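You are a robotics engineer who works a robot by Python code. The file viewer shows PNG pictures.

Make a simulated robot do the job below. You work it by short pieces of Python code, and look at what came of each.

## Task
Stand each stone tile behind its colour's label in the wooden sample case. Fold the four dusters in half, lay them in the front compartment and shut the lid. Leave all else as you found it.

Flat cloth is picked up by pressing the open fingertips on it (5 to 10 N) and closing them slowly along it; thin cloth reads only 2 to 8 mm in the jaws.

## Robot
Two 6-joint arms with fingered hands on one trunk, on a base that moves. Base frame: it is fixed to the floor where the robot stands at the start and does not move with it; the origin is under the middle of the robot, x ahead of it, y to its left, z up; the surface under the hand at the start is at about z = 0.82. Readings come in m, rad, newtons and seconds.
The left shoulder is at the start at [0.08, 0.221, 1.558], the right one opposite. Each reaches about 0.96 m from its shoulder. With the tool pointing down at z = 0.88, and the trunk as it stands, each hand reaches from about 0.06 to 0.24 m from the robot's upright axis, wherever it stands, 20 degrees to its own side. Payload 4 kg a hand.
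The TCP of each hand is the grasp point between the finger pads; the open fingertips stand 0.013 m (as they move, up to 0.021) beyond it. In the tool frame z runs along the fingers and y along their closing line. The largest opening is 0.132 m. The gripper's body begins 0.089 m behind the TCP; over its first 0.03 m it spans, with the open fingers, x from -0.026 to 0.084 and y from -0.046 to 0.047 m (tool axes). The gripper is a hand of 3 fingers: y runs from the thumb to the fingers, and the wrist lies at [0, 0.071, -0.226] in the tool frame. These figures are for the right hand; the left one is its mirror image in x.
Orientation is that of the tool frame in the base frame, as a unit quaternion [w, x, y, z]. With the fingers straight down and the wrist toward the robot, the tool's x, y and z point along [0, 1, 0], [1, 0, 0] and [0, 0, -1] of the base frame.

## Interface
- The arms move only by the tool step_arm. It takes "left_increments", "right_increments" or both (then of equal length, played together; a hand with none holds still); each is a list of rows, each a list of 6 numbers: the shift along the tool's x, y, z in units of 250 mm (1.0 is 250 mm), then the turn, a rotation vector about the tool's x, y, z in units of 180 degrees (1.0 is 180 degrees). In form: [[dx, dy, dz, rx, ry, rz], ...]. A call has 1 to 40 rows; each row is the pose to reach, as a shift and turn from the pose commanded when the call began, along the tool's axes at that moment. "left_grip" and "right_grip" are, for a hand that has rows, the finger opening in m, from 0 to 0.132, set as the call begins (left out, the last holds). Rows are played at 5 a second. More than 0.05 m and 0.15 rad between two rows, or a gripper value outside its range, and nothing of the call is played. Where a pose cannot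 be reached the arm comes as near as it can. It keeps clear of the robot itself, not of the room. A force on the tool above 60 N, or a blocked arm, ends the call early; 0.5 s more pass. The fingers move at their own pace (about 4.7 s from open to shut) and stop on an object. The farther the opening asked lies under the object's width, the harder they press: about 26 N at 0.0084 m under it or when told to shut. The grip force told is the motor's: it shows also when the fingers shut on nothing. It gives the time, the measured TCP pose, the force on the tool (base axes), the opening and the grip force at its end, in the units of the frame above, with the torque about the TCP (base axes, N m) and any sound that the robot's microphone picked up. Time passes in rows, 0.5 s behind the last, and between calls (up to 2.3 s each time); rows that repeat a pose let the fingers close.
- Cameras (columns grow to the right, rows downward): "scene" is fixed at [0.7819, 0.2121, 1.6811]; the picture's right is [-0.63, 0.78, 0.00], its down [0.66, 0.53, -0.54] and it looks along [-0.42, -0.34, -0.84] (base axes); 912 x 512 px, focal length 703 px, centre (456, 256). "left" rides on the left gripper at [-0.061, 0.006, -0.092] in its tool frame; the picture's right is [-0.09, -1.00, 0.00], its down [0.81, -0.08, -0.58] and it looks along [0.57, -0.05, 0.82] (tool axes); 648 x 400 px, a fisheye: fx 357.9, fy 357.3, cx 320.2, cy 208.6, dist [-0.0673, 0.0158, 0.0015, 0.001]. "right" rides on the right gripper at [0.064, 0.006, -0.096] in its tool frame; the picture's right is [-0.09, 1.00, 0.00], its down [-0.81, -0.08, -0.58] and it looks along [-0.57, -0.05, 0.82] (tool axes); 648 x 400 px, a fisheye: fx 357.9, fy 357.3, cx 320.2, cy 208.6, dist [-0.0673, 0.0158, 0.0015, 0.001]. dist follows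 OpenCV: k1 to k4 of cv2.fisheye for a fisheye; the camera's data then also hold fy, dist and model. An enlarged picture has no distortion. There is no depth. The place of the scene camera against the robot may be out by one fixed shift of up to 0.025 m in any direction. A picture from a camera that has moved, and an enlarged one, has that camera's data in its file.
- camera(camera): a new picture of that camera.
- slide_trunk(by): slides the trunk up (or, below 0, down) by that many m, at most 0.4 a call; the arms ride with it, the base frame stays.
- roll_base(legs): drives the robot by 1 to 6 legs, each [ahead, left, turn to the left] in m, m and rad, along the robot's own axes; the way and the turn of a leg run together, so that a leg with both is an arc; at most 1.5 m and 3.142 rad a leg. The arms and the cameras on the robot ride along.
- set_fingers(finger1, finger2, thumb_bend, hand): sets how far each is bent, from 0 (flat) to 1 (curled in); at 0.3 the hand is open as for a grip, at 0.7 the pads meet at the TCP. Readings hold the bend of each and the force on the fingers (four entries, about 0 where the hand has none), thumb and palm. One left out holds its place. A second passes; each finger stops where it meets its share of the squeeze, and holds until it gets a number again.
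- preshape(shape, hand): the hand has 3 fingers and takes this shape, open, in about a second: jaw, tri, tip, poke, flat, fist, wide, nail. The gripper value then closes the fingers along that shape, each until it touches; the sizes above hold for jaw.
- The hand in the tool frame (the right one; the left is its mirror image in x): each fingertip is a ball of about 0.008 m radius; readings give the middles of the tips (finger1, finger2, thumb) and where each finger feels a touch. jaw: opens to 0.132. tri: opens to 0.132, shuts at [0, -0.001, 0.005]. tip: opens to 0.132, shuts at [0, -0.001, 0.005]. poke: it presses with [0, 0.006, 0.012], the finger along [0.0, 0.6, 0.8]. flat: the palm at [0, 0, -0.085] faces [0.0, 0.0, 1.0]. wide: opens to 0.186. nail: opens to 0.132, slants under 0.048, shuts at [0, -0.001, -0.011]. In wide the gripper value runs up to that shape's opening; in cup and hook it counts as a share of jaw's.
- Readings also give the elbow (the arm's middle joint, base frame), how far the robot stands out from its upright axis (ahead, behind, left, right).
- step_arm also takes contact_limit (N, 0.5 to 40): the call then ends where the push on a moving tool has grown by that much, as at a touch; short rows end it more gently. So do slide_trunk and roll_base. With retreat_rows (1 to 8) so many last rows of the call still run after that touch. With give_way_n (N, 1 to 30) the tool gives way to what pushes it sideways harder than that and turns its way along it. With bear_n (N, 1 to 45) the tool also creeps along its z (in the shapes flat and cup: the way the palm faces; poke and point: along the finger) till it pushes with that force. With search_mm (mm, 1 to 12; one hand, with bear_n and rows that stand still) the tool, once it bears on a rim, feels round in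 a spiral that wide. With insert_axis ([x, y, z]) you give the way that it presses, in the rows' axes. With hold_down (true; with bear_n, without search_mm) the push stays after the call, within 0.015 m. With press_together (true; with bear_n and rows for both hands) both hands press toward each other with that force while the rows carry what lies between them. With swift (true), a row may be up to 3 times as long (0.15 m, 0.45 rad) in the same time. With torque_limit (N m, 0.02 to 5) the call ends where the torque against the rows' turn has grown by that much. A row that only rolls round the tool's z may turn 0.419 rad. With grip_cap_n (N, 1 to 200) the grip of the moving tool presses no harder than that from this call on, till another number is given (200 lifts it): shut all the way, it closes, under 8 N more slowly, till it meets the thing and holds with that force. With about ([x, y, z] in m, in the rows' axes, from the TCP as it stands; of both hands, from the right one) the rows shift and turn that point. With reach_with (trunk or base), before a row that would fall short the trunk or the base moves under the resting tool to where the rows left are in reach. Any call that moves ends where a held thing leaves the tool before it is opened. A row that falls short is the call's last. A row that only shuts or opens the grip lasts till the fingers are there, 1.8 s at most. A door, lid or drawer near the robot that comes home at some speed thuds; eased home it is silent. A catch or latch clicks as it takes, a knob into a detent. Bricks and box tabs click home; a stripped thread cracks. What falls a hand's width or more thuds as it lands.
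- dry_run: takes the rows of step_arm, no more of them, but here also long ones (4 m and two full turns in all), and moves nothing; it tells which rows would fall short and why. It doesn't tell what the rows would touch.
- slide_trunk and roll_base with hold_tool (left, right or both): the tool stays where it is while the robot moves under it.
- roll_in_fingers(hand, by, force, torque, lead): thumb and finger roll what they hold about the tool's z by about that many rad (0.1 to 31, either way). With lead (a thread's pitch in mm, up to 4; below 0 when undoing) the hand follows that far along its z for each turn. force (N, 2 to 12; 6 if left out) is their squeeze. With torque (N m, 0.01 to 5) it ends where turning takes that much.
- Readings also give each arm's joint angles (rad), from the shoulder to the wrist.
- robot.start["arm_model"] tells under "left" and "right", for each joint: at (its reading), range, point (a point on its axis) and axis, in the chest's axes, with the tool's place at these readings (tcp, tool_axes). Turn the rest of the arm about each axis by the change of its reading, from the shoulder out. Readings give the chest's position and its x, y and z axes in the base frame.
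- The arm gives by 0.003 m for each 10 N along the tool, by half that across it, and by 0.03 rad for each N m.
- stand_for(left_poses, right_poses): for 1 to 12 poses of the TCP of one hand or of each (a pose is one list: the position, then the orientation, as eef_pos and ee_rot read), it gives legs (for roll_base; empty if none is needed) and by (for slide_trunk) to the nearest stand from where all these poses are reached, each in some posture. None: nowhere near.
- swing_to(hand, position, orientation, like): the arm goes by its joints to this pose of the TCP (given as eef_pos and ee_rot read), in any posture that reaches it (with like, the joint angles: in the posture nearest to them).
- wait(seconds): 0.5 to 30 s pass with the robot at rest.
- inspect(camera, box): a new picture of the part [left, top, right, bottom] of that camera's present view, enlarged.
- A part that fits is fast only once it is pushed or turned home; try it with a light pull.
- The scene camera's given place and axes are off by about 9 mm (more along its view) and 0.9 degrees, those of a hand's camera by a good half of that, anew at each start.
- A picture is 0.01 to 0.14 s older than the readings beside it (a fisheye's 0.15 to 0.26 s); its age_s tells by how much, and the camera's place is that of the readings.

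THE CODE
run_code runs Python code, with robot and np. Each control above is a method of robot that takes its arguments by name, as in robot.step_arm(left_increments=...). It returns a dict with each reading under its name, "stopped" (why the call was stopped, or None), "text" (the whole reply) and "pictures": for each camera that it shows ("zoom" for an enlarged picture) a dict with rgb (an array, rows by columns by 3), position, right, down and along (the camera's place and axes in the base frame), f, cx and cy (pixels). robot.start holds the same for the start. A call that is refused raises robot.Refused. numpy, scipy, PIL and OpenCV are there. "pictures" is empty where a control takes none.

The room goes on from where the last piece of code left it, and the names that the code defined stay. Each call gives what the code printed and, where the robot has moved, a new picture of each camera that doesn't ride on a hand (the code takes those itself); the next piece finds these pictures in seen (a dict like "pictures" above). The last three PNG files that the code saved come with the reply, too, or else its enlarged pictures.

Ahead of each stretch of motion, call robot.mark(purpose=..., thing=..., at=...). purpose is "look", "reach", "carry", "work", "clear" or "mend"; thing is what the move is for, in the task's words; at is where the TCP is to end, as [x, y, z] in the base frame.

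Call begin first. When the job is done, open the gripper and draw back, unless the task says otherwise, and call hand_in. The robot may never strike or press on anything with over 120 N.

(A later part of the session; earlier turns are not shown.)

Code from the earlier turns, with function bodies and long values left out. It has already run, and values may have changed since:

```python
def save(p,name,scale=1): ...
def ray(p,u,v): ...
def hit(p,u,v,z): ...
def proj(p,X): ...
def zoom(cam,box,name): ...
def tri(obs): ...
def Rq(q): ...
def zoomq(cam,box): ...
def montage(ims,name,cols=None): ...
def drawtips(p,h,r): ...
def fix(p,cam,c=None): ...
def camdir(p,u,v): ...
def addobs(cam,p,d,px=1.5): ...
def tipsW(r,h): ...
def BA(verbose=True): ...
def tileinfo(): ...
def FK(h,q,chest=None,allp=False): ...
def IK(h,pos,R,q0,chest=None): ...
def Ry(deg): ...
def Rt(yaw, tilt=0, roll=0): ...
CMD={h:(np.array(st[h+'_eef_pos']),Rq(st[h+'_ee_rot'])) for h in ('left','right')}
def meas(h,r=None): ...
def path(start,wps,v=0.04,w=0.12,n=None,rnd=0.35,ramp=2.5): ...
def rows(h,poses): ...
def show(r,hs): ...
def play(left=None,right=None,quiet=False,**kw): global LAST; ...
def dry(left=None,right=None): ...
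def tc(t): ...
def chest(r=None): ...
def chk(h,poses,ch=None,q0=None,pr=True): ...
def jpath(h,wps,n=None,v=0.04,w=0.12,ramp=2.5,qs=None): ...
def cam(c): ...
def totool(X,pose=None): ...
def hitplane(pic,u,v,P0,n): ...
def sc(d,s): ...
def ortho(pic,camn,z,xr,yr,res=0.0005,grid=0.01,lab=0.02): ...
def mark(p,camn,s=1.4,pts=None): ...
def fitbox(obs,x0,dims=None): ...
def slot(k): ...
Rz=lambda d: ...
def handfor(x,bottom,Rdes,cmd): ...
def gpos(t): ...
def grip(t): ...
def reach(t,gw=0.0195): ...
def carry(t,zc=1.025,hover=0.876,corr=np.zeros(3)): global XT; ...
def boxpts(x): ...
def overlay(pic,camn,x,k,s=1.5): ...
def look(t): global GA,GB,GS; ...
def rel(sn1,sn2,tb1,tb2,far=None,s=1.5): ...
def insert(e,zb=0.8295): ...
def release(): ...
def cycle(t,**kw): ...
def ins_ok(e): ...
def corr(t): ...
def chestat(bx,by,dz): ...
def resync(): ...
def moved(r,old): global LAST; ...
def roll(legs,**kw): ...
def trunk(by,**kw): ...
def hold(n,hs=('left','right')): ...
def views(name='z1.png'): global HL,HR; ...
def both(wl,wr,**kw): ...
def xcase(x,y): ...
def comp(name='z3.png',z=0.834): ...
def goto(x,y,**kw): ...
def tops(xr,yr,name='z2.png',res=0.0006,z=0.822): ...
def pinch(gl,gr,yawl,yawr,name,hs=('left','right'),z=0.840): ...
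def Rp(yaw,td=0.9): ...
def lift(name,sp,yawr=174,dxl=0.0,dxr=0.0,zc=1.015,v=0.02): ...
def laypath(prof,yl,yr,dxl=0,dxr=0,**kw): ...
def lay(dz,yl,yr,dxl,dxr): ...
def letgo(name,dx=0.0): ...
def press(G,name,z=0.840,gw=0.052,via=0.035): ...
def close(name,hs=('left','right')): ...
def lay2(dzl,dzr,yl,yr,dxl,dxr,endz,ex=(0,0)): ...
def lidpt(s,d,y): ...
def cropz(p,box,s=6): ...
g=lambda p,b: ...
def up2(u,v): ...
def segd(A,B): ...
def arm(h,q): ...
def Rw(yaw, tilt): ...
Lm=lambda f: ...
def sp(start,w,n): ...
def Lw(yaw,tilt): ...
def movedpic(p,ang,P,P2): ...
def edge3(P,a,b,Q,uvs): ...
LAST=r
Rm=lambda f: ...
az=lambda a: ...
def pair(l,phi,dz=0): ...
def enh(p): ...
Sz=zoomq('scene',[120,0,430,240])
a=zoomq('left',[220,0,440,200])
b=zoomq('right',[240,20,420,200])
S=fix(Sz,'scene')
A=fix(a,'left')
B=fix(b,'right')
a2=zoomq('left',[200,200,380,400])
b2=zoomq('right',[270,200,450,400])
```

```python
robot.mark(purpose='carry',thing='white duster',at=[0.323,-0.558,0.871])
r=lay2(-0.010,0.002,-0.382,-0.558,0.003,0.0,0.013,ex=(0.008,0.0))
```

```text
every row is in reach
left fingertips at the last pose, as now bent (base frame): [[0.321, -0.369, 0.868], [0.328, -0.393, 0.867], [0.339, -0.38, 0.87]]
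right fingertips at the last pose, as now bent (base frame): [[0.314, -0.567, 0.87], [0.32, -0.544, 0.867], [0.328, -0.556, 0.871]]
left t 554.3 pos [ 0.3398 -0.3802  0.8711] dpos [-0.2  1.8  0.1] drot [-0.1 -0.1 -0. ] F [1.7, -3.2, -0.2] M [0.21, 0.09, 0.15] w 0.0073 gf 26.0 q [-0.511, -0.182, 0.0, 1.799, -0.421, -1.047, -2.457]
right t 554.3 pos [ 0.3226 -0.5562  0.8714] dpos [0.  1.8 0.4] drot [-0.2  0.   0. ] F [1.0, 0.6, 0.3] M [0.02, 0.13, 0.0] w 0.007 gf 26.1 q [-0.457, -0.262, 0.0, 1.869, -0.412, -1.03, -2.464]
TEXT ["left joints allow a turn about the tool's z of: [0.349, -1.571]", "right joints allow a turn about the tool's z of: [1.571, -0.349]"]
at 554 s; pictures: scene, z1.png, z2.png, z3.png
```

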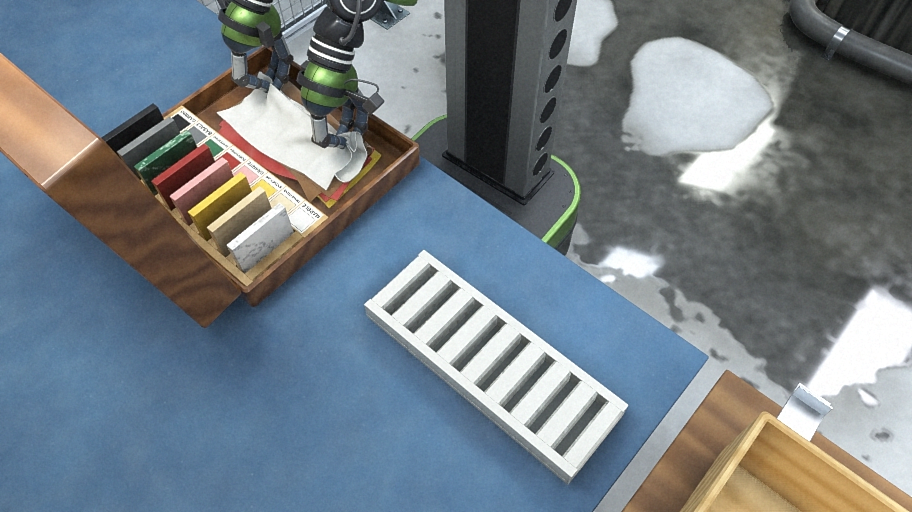

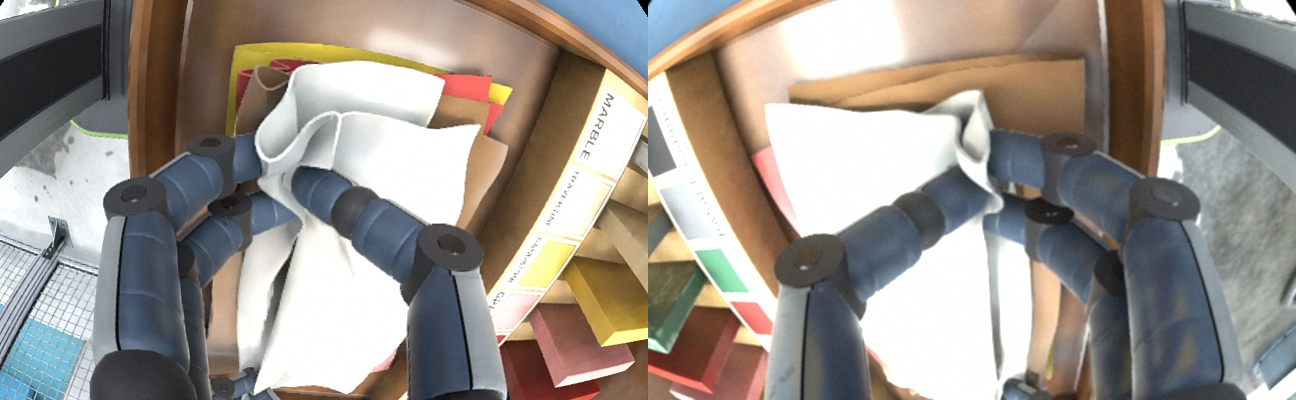

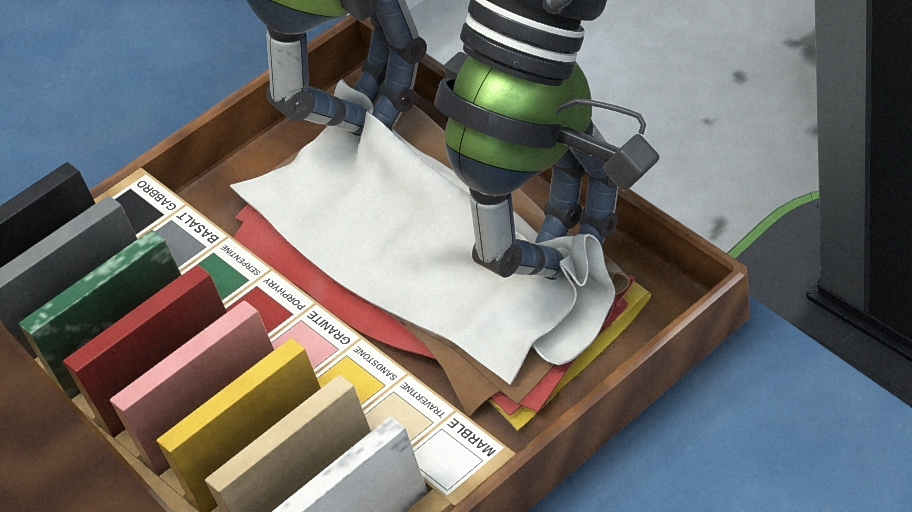

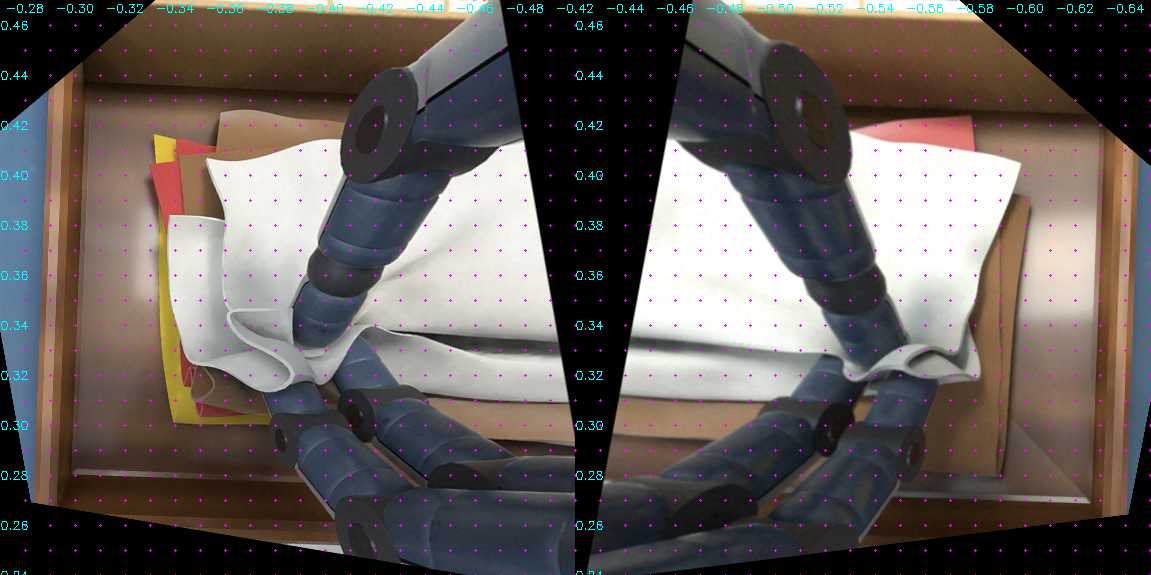

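```python
letgo('white duster',-0.004)
```

```text
left t 557.0 pos [ 0.3795 -0.3796  0.9512] dpos [-0.5  2.4  0.2] drot [0. 0. 0.] F [1.1, -2.4, -0.6] M [0.18, -0.03, 0.13] w 0.0505 gf 0.1 q [-0.457, -0.077, 0.0, 1.934, -0.349, -1.248, -2.611]
right t 557.0 pos [ 0.3614 -0.5558  0.9512] dpos [-1.2  2.2  0.2] drot [-0.2  0.   0. ] F [-0.1, -0.5, -1.0] M [0.07, -0.05, 0.0] w 0.05 gf 0.1 q [-0.403, -0.157, 0.0, 2.011, -0.337, -1.239, -2.618]
TEXT ["left joints allow a turn about the tool's z of: [0.175, -1.222]", "right joints allow a turn about the tool's z of: [1.222, -0.175]"]
at 557 s; pictures: scene, z1.png, z2.png, z3.png
```

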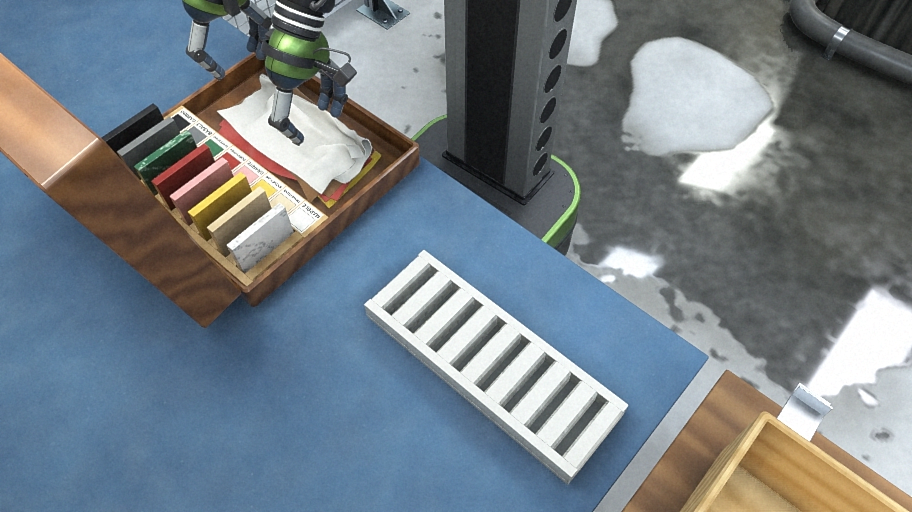

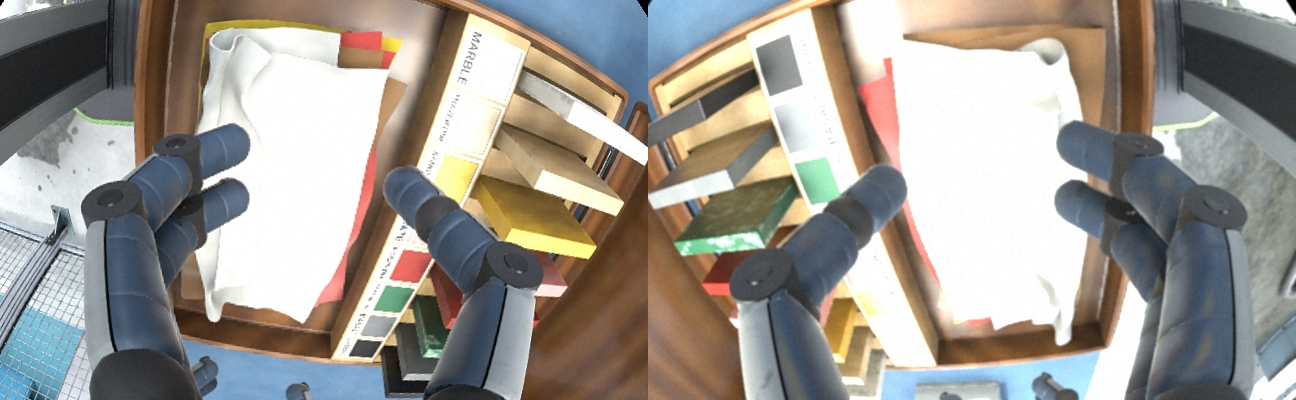

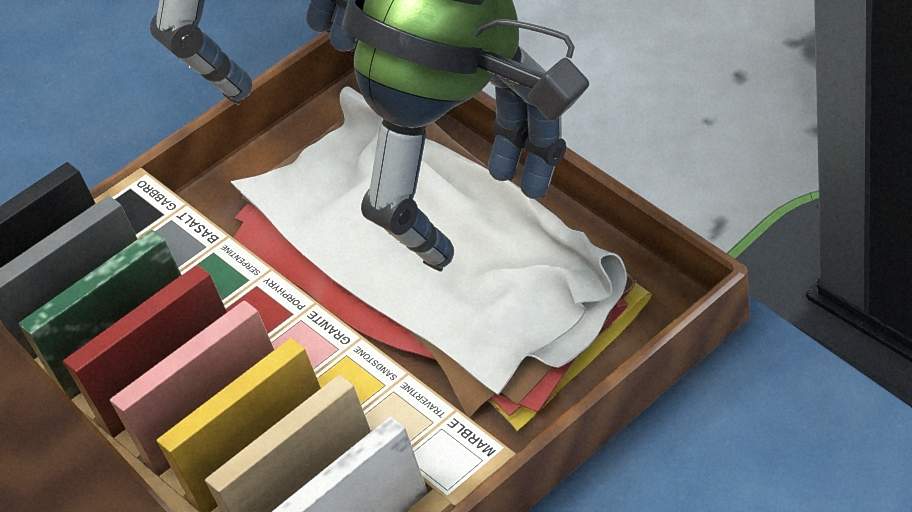

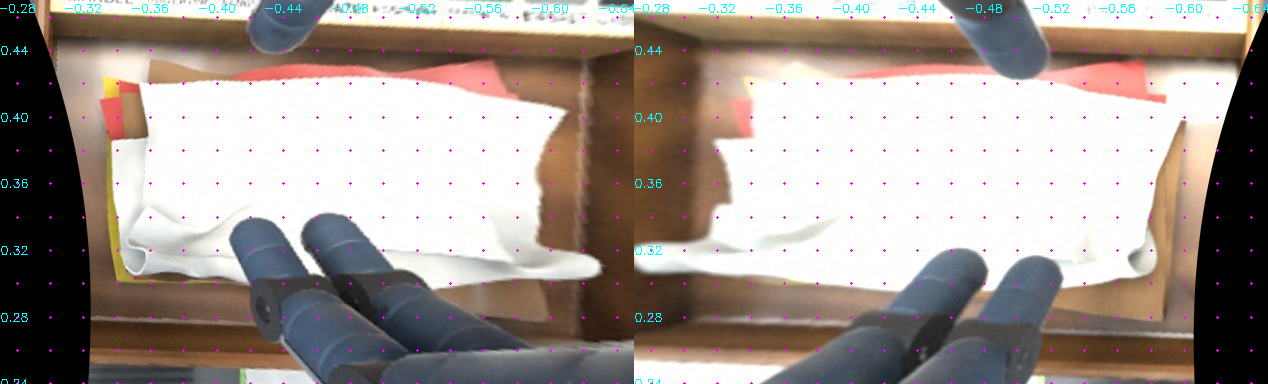

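```python
a=zoomq('left',[190,0,420,130]);b=zoomq('right',[230,0,460,130]);montage([a,b],'z1.png')
a2=zoomq('left',[170,220,350,360]);b2=zoomq('right',[270,220,450,370]);montage([a2,b2],'z2.png')
Sz=zoomq('scene',[210,60,390,210]);save(Sz,'z3.png')
```

```text
at 557 s; pictures: z1.png, z2.png, z3.png
```

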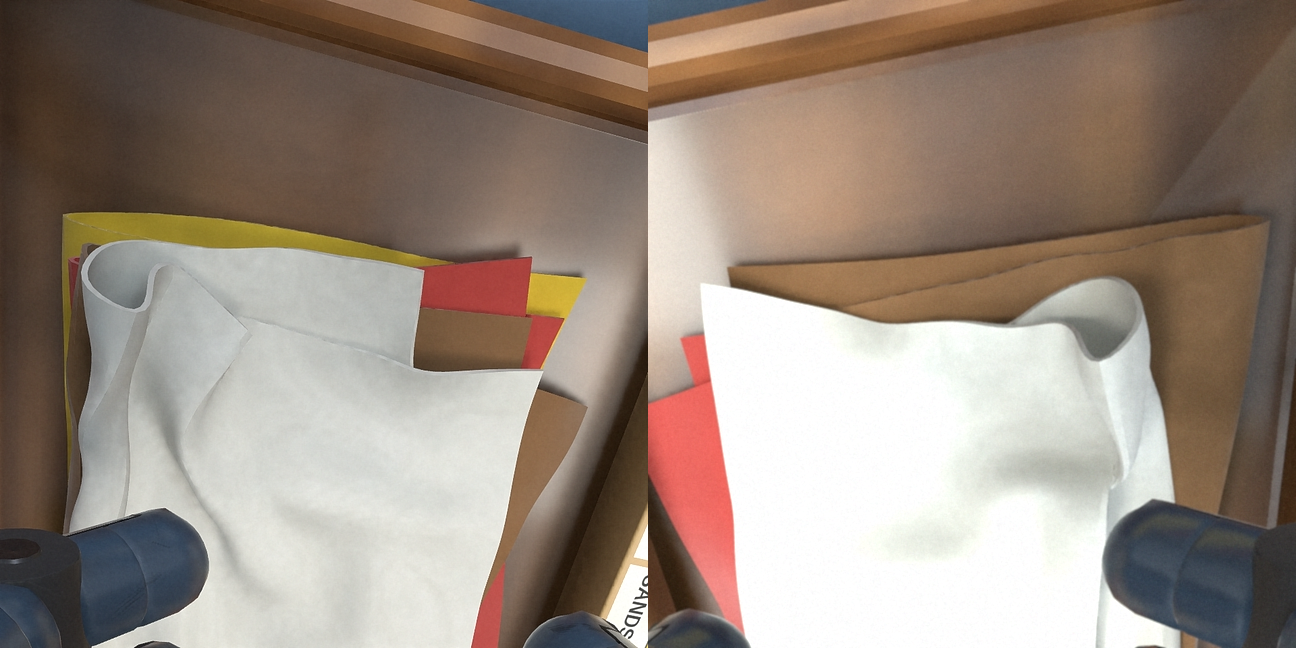

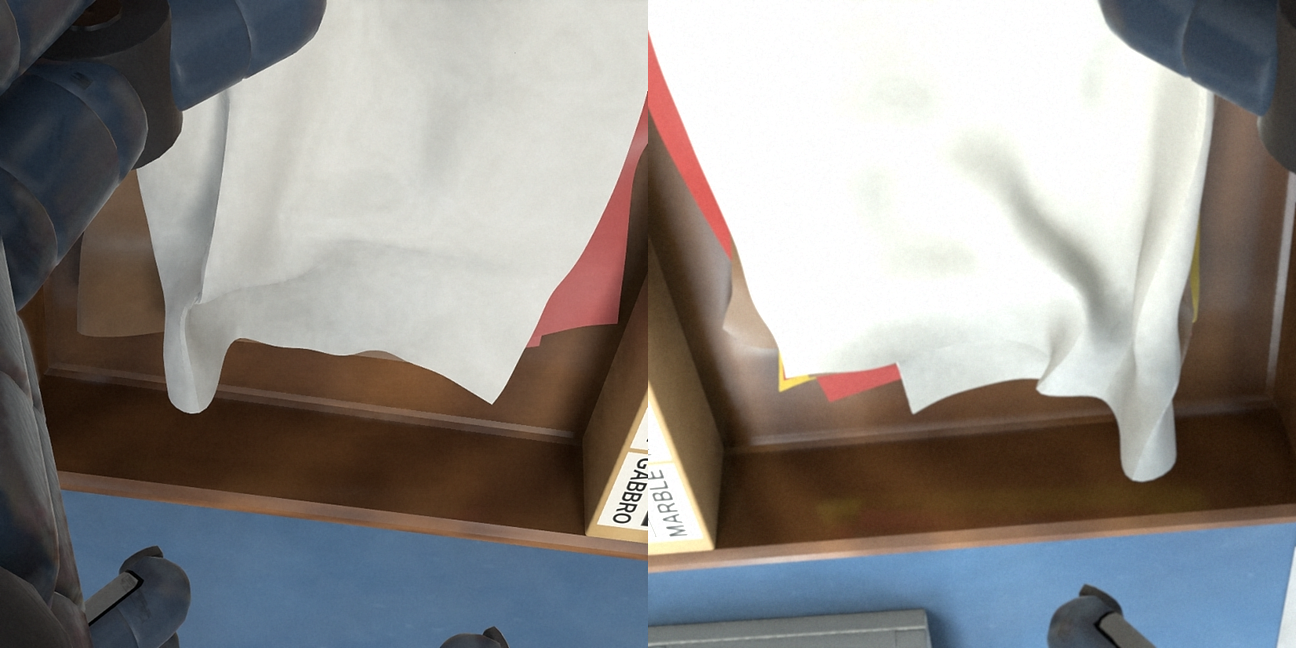

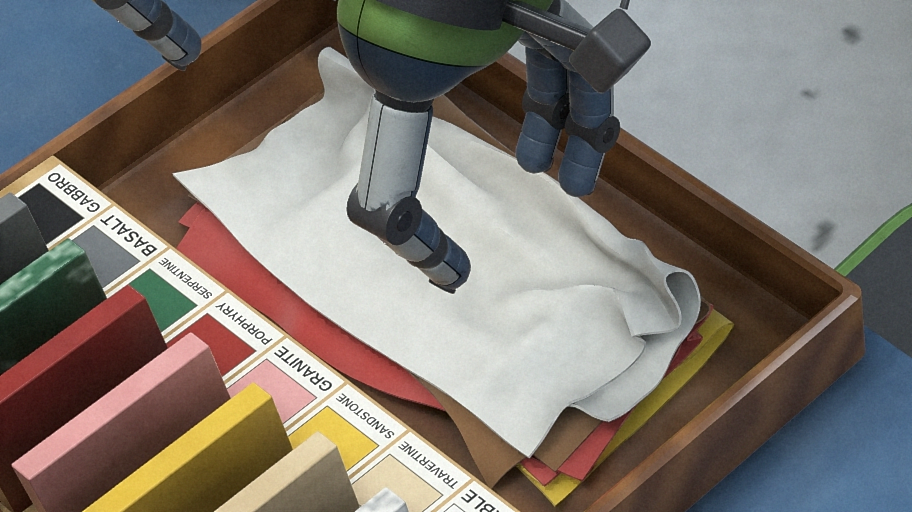

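```python
S=fix(Sz,'scene');A=fix(a,'left');B=fix(b,'right');A2=fix(a2,'left');B2=fix(b2,'right')
print('L loop top',tri([(A,132,311),(B2,1148-648,481)]),tri([(A,132,311),(S,678,271)]))
print('R loop top',tri([(B,1098-648,360),(A2,190,413)]),tri([(B,1098-648,360),(S,326,49)]))
print('L top corner',tri([(A,544,371),(S,531,458),(B2,785-648,377)]))
print('L bot corner',tri([(A,423,269),(S,607,421),(B2,913-648,414)]))
print('R top corner',tri([(B,701-648,283),(S,173,174),(A2,493,404)]))
print('pleat',tri([(A,250,327),(S,632,336),(B2,1037-648,391)]))
```

```text
L loop top (array([ 0.32665358, -0.3489257 ,  0.88862641]), [2.3, 2.3]) (array([ 0.32698109, -0.34643614,  0.89168303]), [3.3, 3.3])
R loop top (array([ 0.32209043, -0.57471013,  0.8795189 ]), [0.7, 0.7]) (array([ 0.32163973, -0.57481868,  0.88227946]), [1.7, 1.7])
L top corner (array([ 0.41800092, -0.35194952,  0.84847459]), [1.4, 1.0, 0.6])
L bot corner (array([ 0.38425997, -0.33591322,  0.85370145]), [0.9, 0.5, 1.1])
R top corner (array([ 0.40291325, -0.59993391,  0.84893465]), [0.6, 1.1, 1.1])
pleat (array([ 0.34826994, -0.35336789,  0.86345215]), [1.2, 0.9, 0.7])
at 557 s; pictures: none, as the robot has not moved
```

```python
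Z1=zoomq('scene',[320,110,390,190]);Z2=zoomq('scene',[240,55,310,125])
montage([Z1,Z2],'z1.png')
a=zoomq('left',[185,15,295,135]);b=zoomq('right',[360,20,460,130]);montage([a,b],'z2.png')
a2=zoomq('left',[180,250,260,335]);b2=zoomq('right',[375,270,450,355]);montage([a2,b2],'z3.png')
print(Z1['rgb'].shape,a['rgb'].shape,a2['rgb'].shape)
```

```text
(512, 912, 3) (648, 648, 3) (648, 648, 3)
at 557 s; pictures: z1.png, z2.png, z3.png
```

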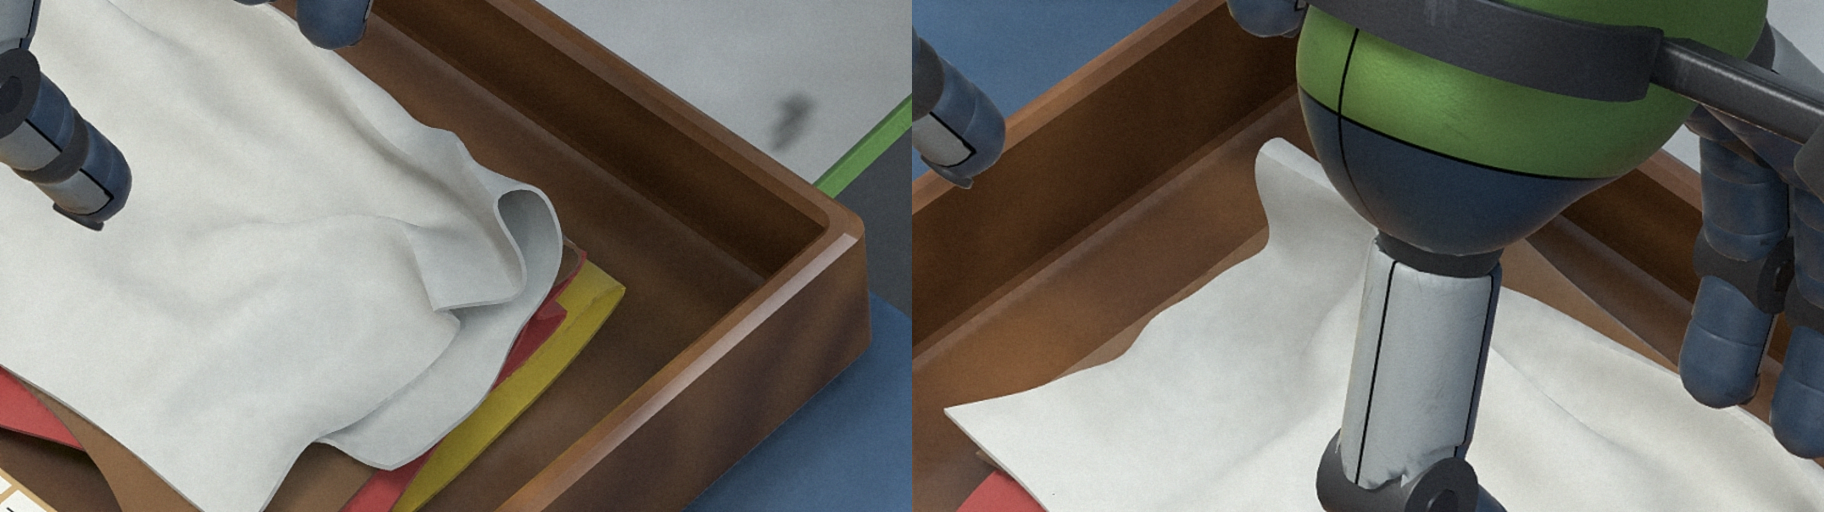

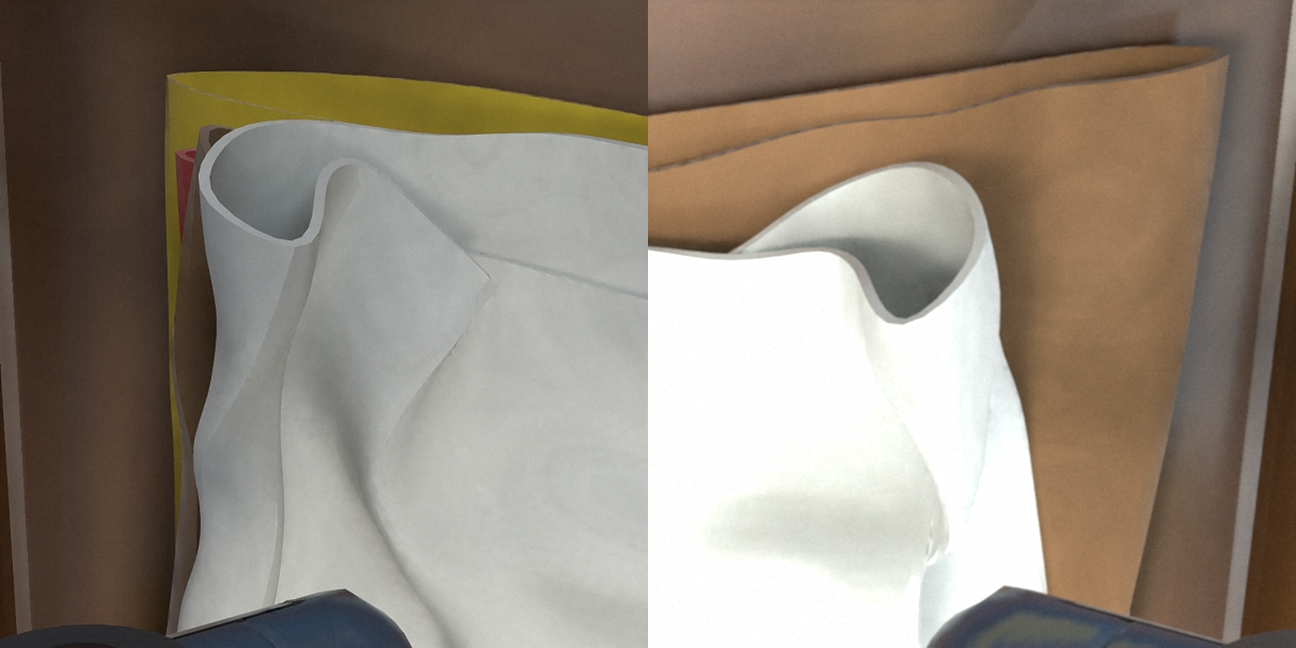

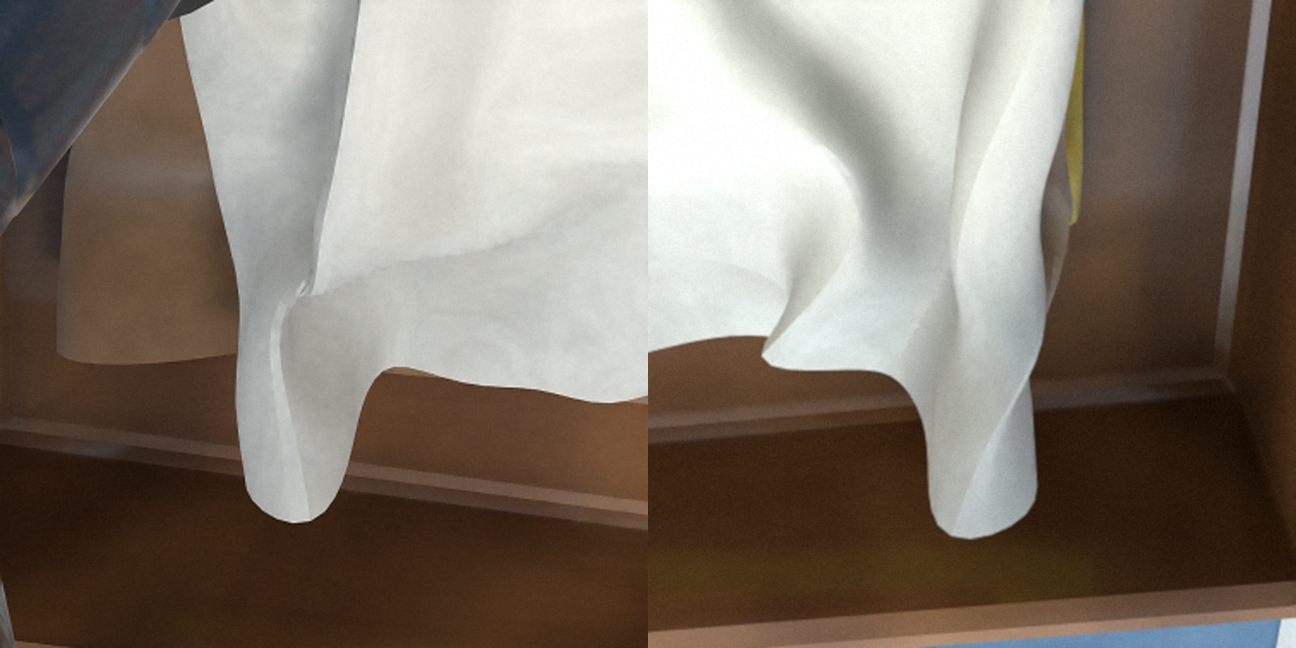

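```python
A=fix(a,'left');B=fix(b,'right');A2=fix(a2,'left');B2=fix(b2,'right');S1=fix(Z1,'scene');S2=fix(Z2,'scene')
print('R top',tri([(B,897-648,322),(A2,298,522),(S2,1275-912,138)]))
print('R inner',tri([(B,935-648,548),(A2,297,295)]))
print('R rear foot',tri([(B,838-648,250),(A2,388,368),(S2,1268-912,248)]))
print('L top',tri([(A,292,245),(B2,968-648,539),(S1,510,190)]))
print('L front',tri([(A,200,180),(S1,555,210)]))
print('L inner',tri([(A,200,445),(S1,445,130)]),tri([(A,200,445),(B2,1040-648,345)]))
print('L rear foot',tri([(A,345,160),(S1,522,295),(B2,895-648,372)]))
print('L bottom',tri([(A,300,120),(S1,530,315)]))
print('tan loop',tri([(A,203,128),(S1,583,250)]))
for uv in [(490,180),(470,165),(455,135),(420,122),(380,88),(340,50)]:
    o,d=ray(S1,*uv)
    print(uv,[(o+d*(x-o[0])/d[0]).round(3).tolist() for x in (0.312,0.318,0.324)])
```

```text
R top (array([ 0.3216141 , -0.5745111 ,  0.88125782]), [2.0, 1.5, 3.1])
R inner (array([ 0.31867442, -0.54580189,  0.8683139 ]), [0.7, 0.7])
R rear foot (array([ 0.32625772, -0.57781551,  0.85312939]), [1.5, 1.5, 0.9])
L top (array([ 0.32680677, -0.34833619,  0.88899342]), [2.7, 0.7, 2.2])
L front (array([ 0.31486447, -0.34603698,  0.87469683]), [1.0, 1.0])
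L inner (array([ 0.31942103, -0.37285854,  0.88829359]), [0.5, 0.5]) (array([ 0.31578495, -0.37518214,  0.88046449]), [0.9, 0.9])
L rear foot (array([ 0.32966207, -0.34358354,  0.86027026]), [0.3, 0.1, 0.2])
L bottom (array([ 0.32450701, -0.34307137,  0.85041129]), [3.4, 3.4])
tan loop (array([ 0.31102168, -0.34269704,  0.85960241]), [1.0, 1.0])
(490, 180) [[0.312, -0.369, 0.867], [0.318, -0.362, 0.877], [0.324, -0.355, 0.887]]
(470, 165) [[0.312, -0.376, 0.868], [0.318, -0.369, 0.878], [0.324, -0.361, 0.888]]
(455, 135) [[0.312, -0.379, 0.876], [0.318, -0.372, 0.886], [0.324, -0.365, 0.896]]
(420, 122) [[0.312, -0.391, 0.872], [0.318, -0.384, 0.882], [0.324, -0.377, 0.892]]
(380, 88) [[0.312, -0.404, 0.876], [0.318, -0.396, 0.885], [0.324, -0.389, 0.895]]
(340, 50) [[0.312, -0.416, 0.88], [0.318, -0.409, 0.89], [0.324, -0.401, 0.9]]
at 557 s; pictures: none, as the robot has not moved
```

```python
l0=CMD['left'];r0=CMD['right']
gl=np.array([0.3215,-0.363,0.880]);gr=np.array([0.320,-0.562,0.8705])
wl=[(gl+[0.002,0,0.035],l0[1]),(gl,l0[1])];wr=[(gr+[0.002,0,0.04],r0[1]),(gr,r0[1])]
pl,pr=both(wl,wr,v=0.02)
d=dry(pl,pr);assert 'every row is in reach' in d['text']
robot.mark(purpose='mend',thing='white duster',at=[float(v) for v in gr])
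r=play(pl,pr,left_grip=0.029,right_grip=0.029)
views()
a=zoomq('left',[220,60,440,260]);b=zoomq('right',[220,60,440,260]);montage([a,b],'z2.png')
save(zoomq('scene',[210,40,410,200]),'z3.png')
```

```text
every row is in reach
left fingertips at the last pose, as now bent (base frame): [[0.287, -0.351, 0.875], [0.289, -0.375, 0.875], [0.355, -0.358, 0.876]]
right fingertips at the last pose, as now bent (base frame): [[0.286, -0.568, 0.866], [0.288, -0.545, 0.866], [0.353, -0.563, 0.867]]
left t 559.1 pos [ 0.3217 -0.3611  0.88  ] dpos [0.2 1.9 0. ] drot [-0.1 -0.1 -0. ] F [1.9, -1.8, 0.6] M [0.1, 0.13, 0.13] w 0.0281 gf 0.1 q [-0.485, -0.248, 0.0, 1.885, -0.401, -1.052, -2.494]
right t 559.1 pos [ 0.3197 -0.5598  0.8715] dpos [-0.3  2.2  1. ] drot [-0.2  0.   0. ] F [0.3, -0.3, 0.3] M [0.05, 0.04, 0.03] w 0.0289 gf 0.1 q [-0.449, -0.272, 0.0, 1.88, -0.408, -1.025, -2.473]
TEXT ["left joints allow a turn about the tool's z of: [0.349, -1.571]", "right joints allow a turn about the tool's z of: [1.571, -0.349]"]
at 559 s; pictures: scene, z1.png, z2.png, z3.png
```

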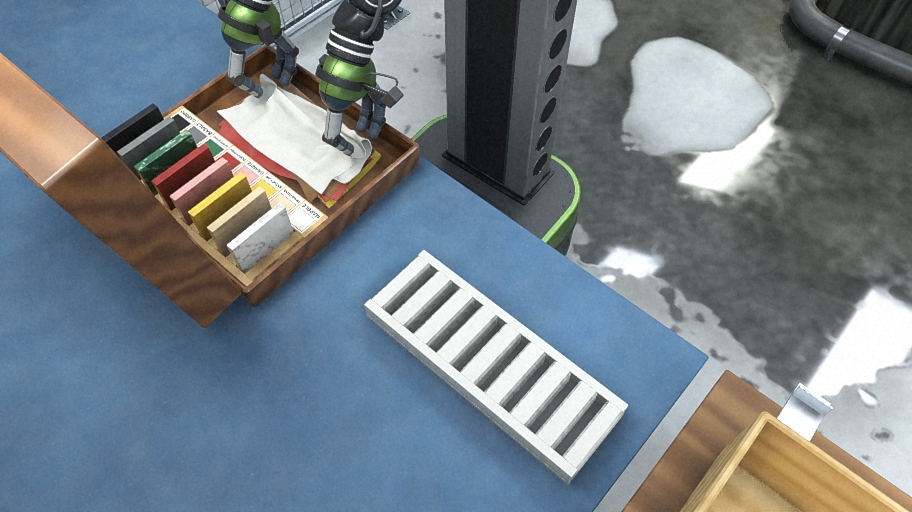

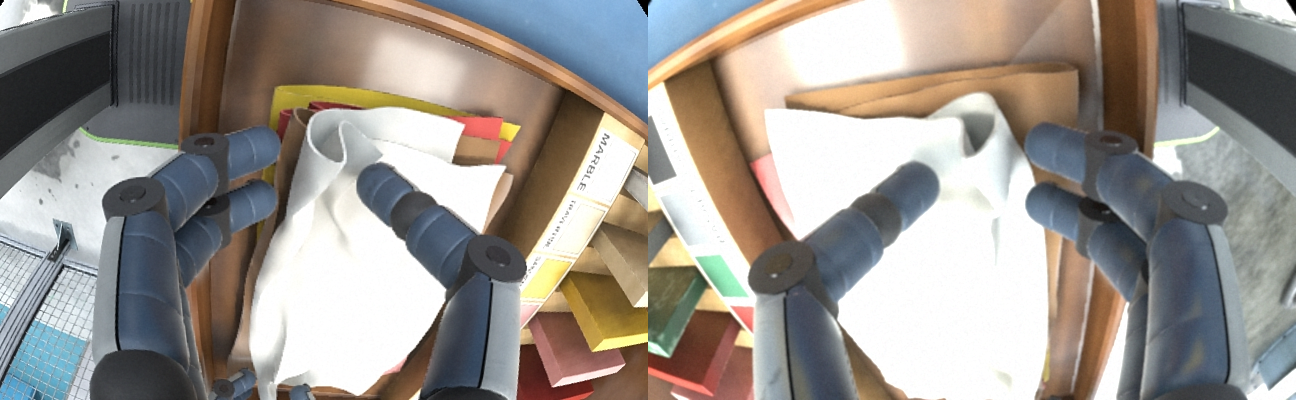

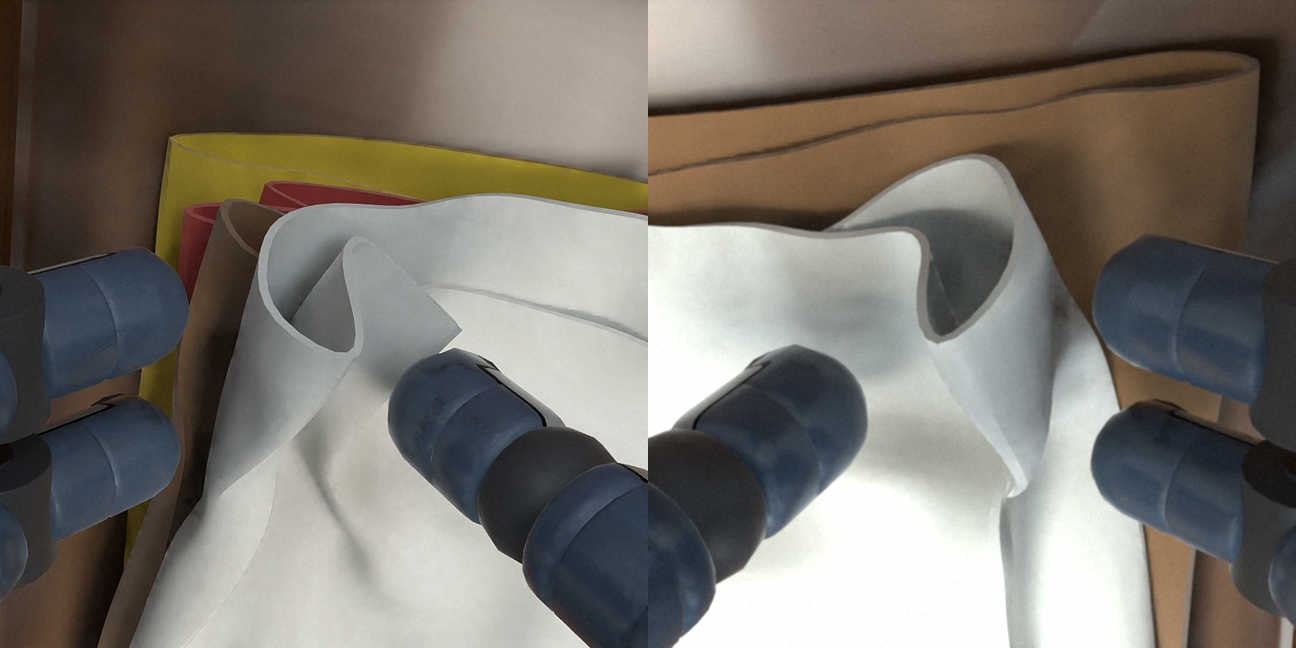

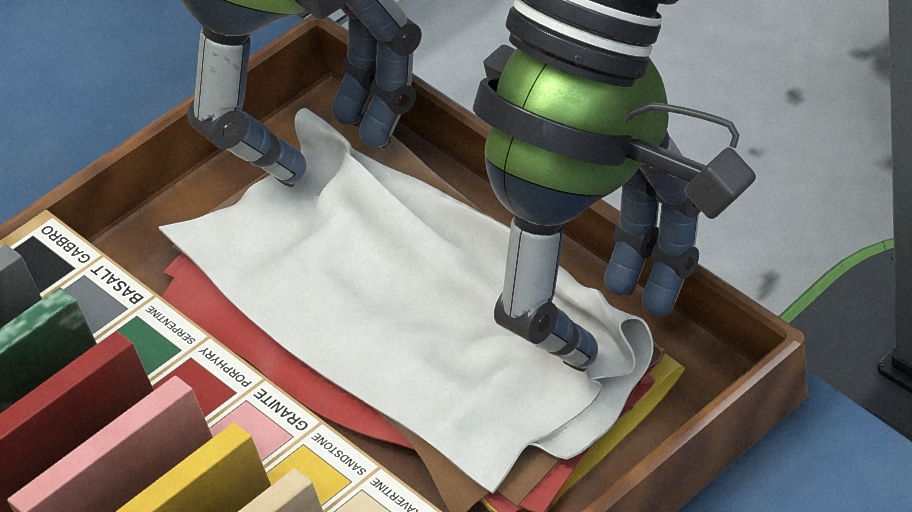

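```python
r=play(**hold(4),left_grip=0.0,right_grip=0.0)
print(r['left_fingertips'],r['right_fingertips'])
views()
a=zoomq('left',[220,60,440,260]);b=zoomq('right',[220,60,440,260]);montage([a,b],'z2.png')
```

```text
left t 561.7 pos [ 0.3211 -0.361   0.8799] dpos [-0.4  2.  -0.1] drot [-0.1 -0.1 -0. ] F [1.9, -2.2, 0.0] M [0.15, 0.11, 0.15] w 0.0 gf 25.7 q [-0.485, -0.25, 0.0, 1.885, -0.401, -1.052, -2.492]
right t 561.7 pos [ 0.3196 -0.5598  0.8714] dpos [-0.4  2.2  0.9] drot [-0.2  0.   0. ] F [0.1, 0.2, 0.3] M [0.0, 0.0, 0.01] w 0.0 gf 25.9 q [-0.449, -0.272, 0.0, 1.88, -0.408, -1.025, -2.473]
TEXT ["left joints allow a turn about the tool's z of: [0.349, -1.571]", "right joints allow a turn about the tool's z of: [1.571, -0.349]"]
[[-0.0117, 0.0047, 0.0064], [0.0122, 0.0028, 0.0061], [0.0004, -0.0065, 0.004]] [[0.0119, 0.0068, 0.006], [-0.0119, 0.005, 0.0062], [-0.0003, -0.0068, 0.005]]
at 565 s; pictures: scene, z1.png, z2.png
```

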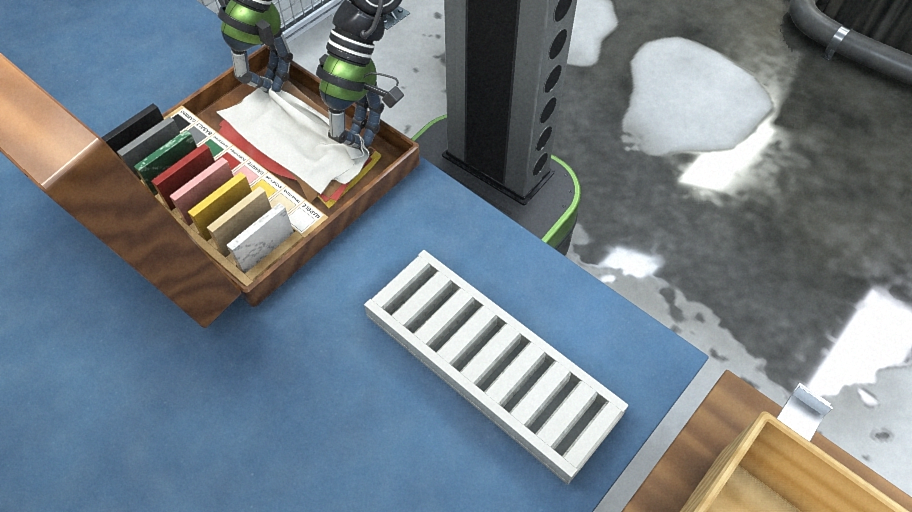

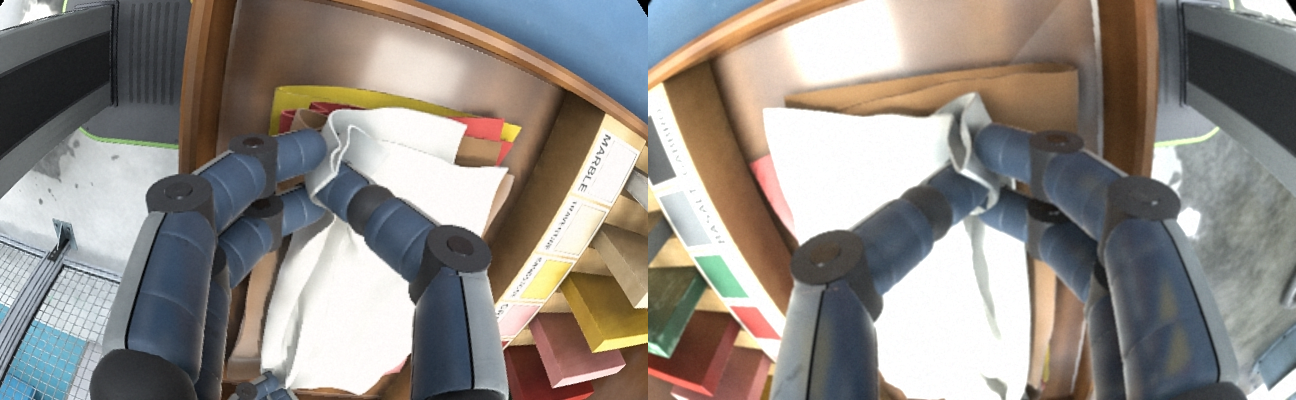

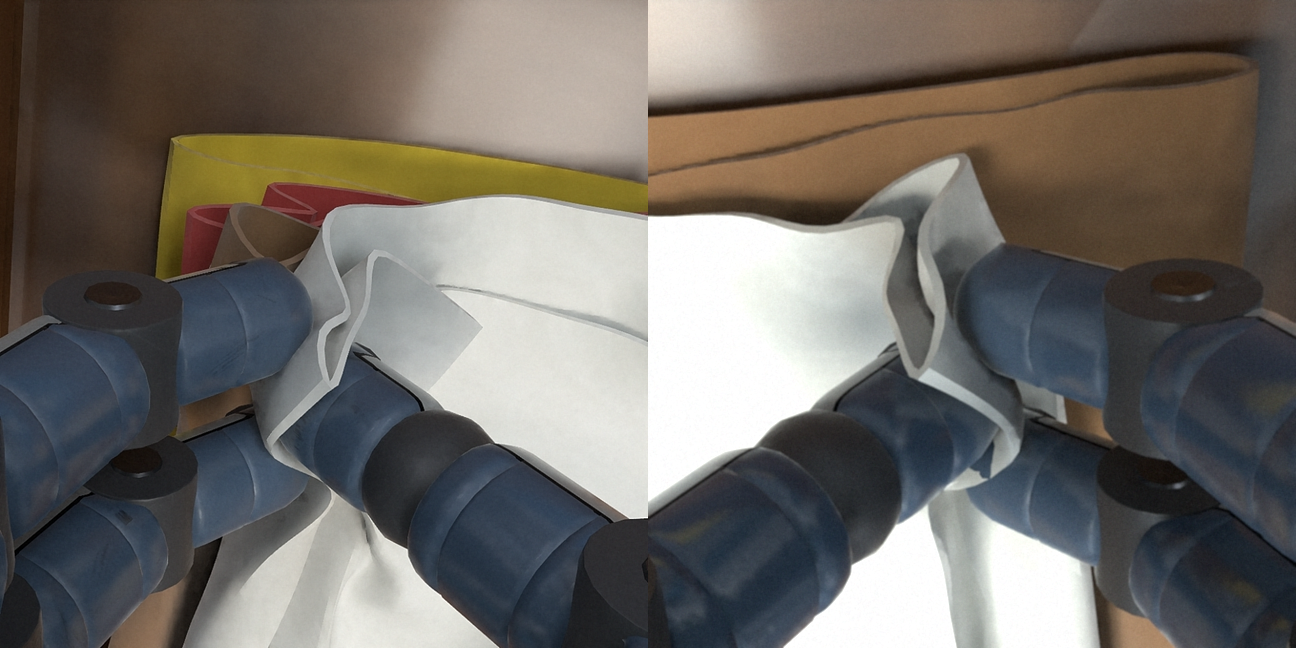

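```python
l0=CMD['left'];r0=CMD['right']
wl=[(np.array([0.330,-0.363,0.905]),l0[1]),(np.array([0.365,-0.363,0.950]),l0[1]),(np.array([0.413,-0.363,0.988]),l0[1])]
wr=[(np.array([0.328,-0.563,0.897]),r0[1]),(np.array([0.361,-0.566,0.946]),r0[1]),(np.array([0.406,-0.569,0.988]),r0[1])]
pl,pr=both(wl,wr,v=0.018)
d=dry(pl,pr);assert 'every row is in reach' in d['text']
robot.mark(purpose='mend',thing='white duster',at=[0.406,-0.569,0.988])
r=play(pl,pr)
views()
Sz=zoomq('scene',[150,20,410,220]);save(Sz,'z2.png')
a=zoomq('left',[220,0,440,200]);b=zoomq('right',[240,20,420,200]);montage([a,b],'z3.png')
```

```text
every row is in reach
left fingertips at the last pose, as now bent (base frame): [[0.407, -0.349, 0.982], [0.411, -0.373, 0.982], [0.42, -0.36, 0.984]]
right fingertips at the last pose, as now bent (base frame): [[0.398, -0.578, 0.982], [0.402, -0.554, 0.982], [0.411, -0.567, 0.983]]
left t 570.2 pos [ 0.4125 -0.3611  0.9882] dpos [-0.5  1.9  0.2] drot [-0.2 -0.   0. ] F [1.2, -3.3, -0.8] M [0.13, -0.01, 0.14] w 0.0 gf 26.3 q [-0.372, 0.005, 0.0, 1.957, -0.29, -1.323, -2.723]
right t 570.2 pos [ 0.4051 -0.5664  0.9883] dpos [-0.9  2.6  0.3] drot [0. 0. 0.] F [-0.8, 0.3, -0.7] M [0.14, -0.14, 0.01] w 0.0 gf 25.4 q [-0.326, -0.037, 0.0, 2.002, -0.281, -1.323, -2.724]
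TEXT ["left joints allow a turn about the tool's z of: [0.175, -1.222]", "right joints allow a turn about the tool's z of: [1.222, -0.175]"]
at 574 s; pictures: scene, z1.png, z2.png, z3.png
```

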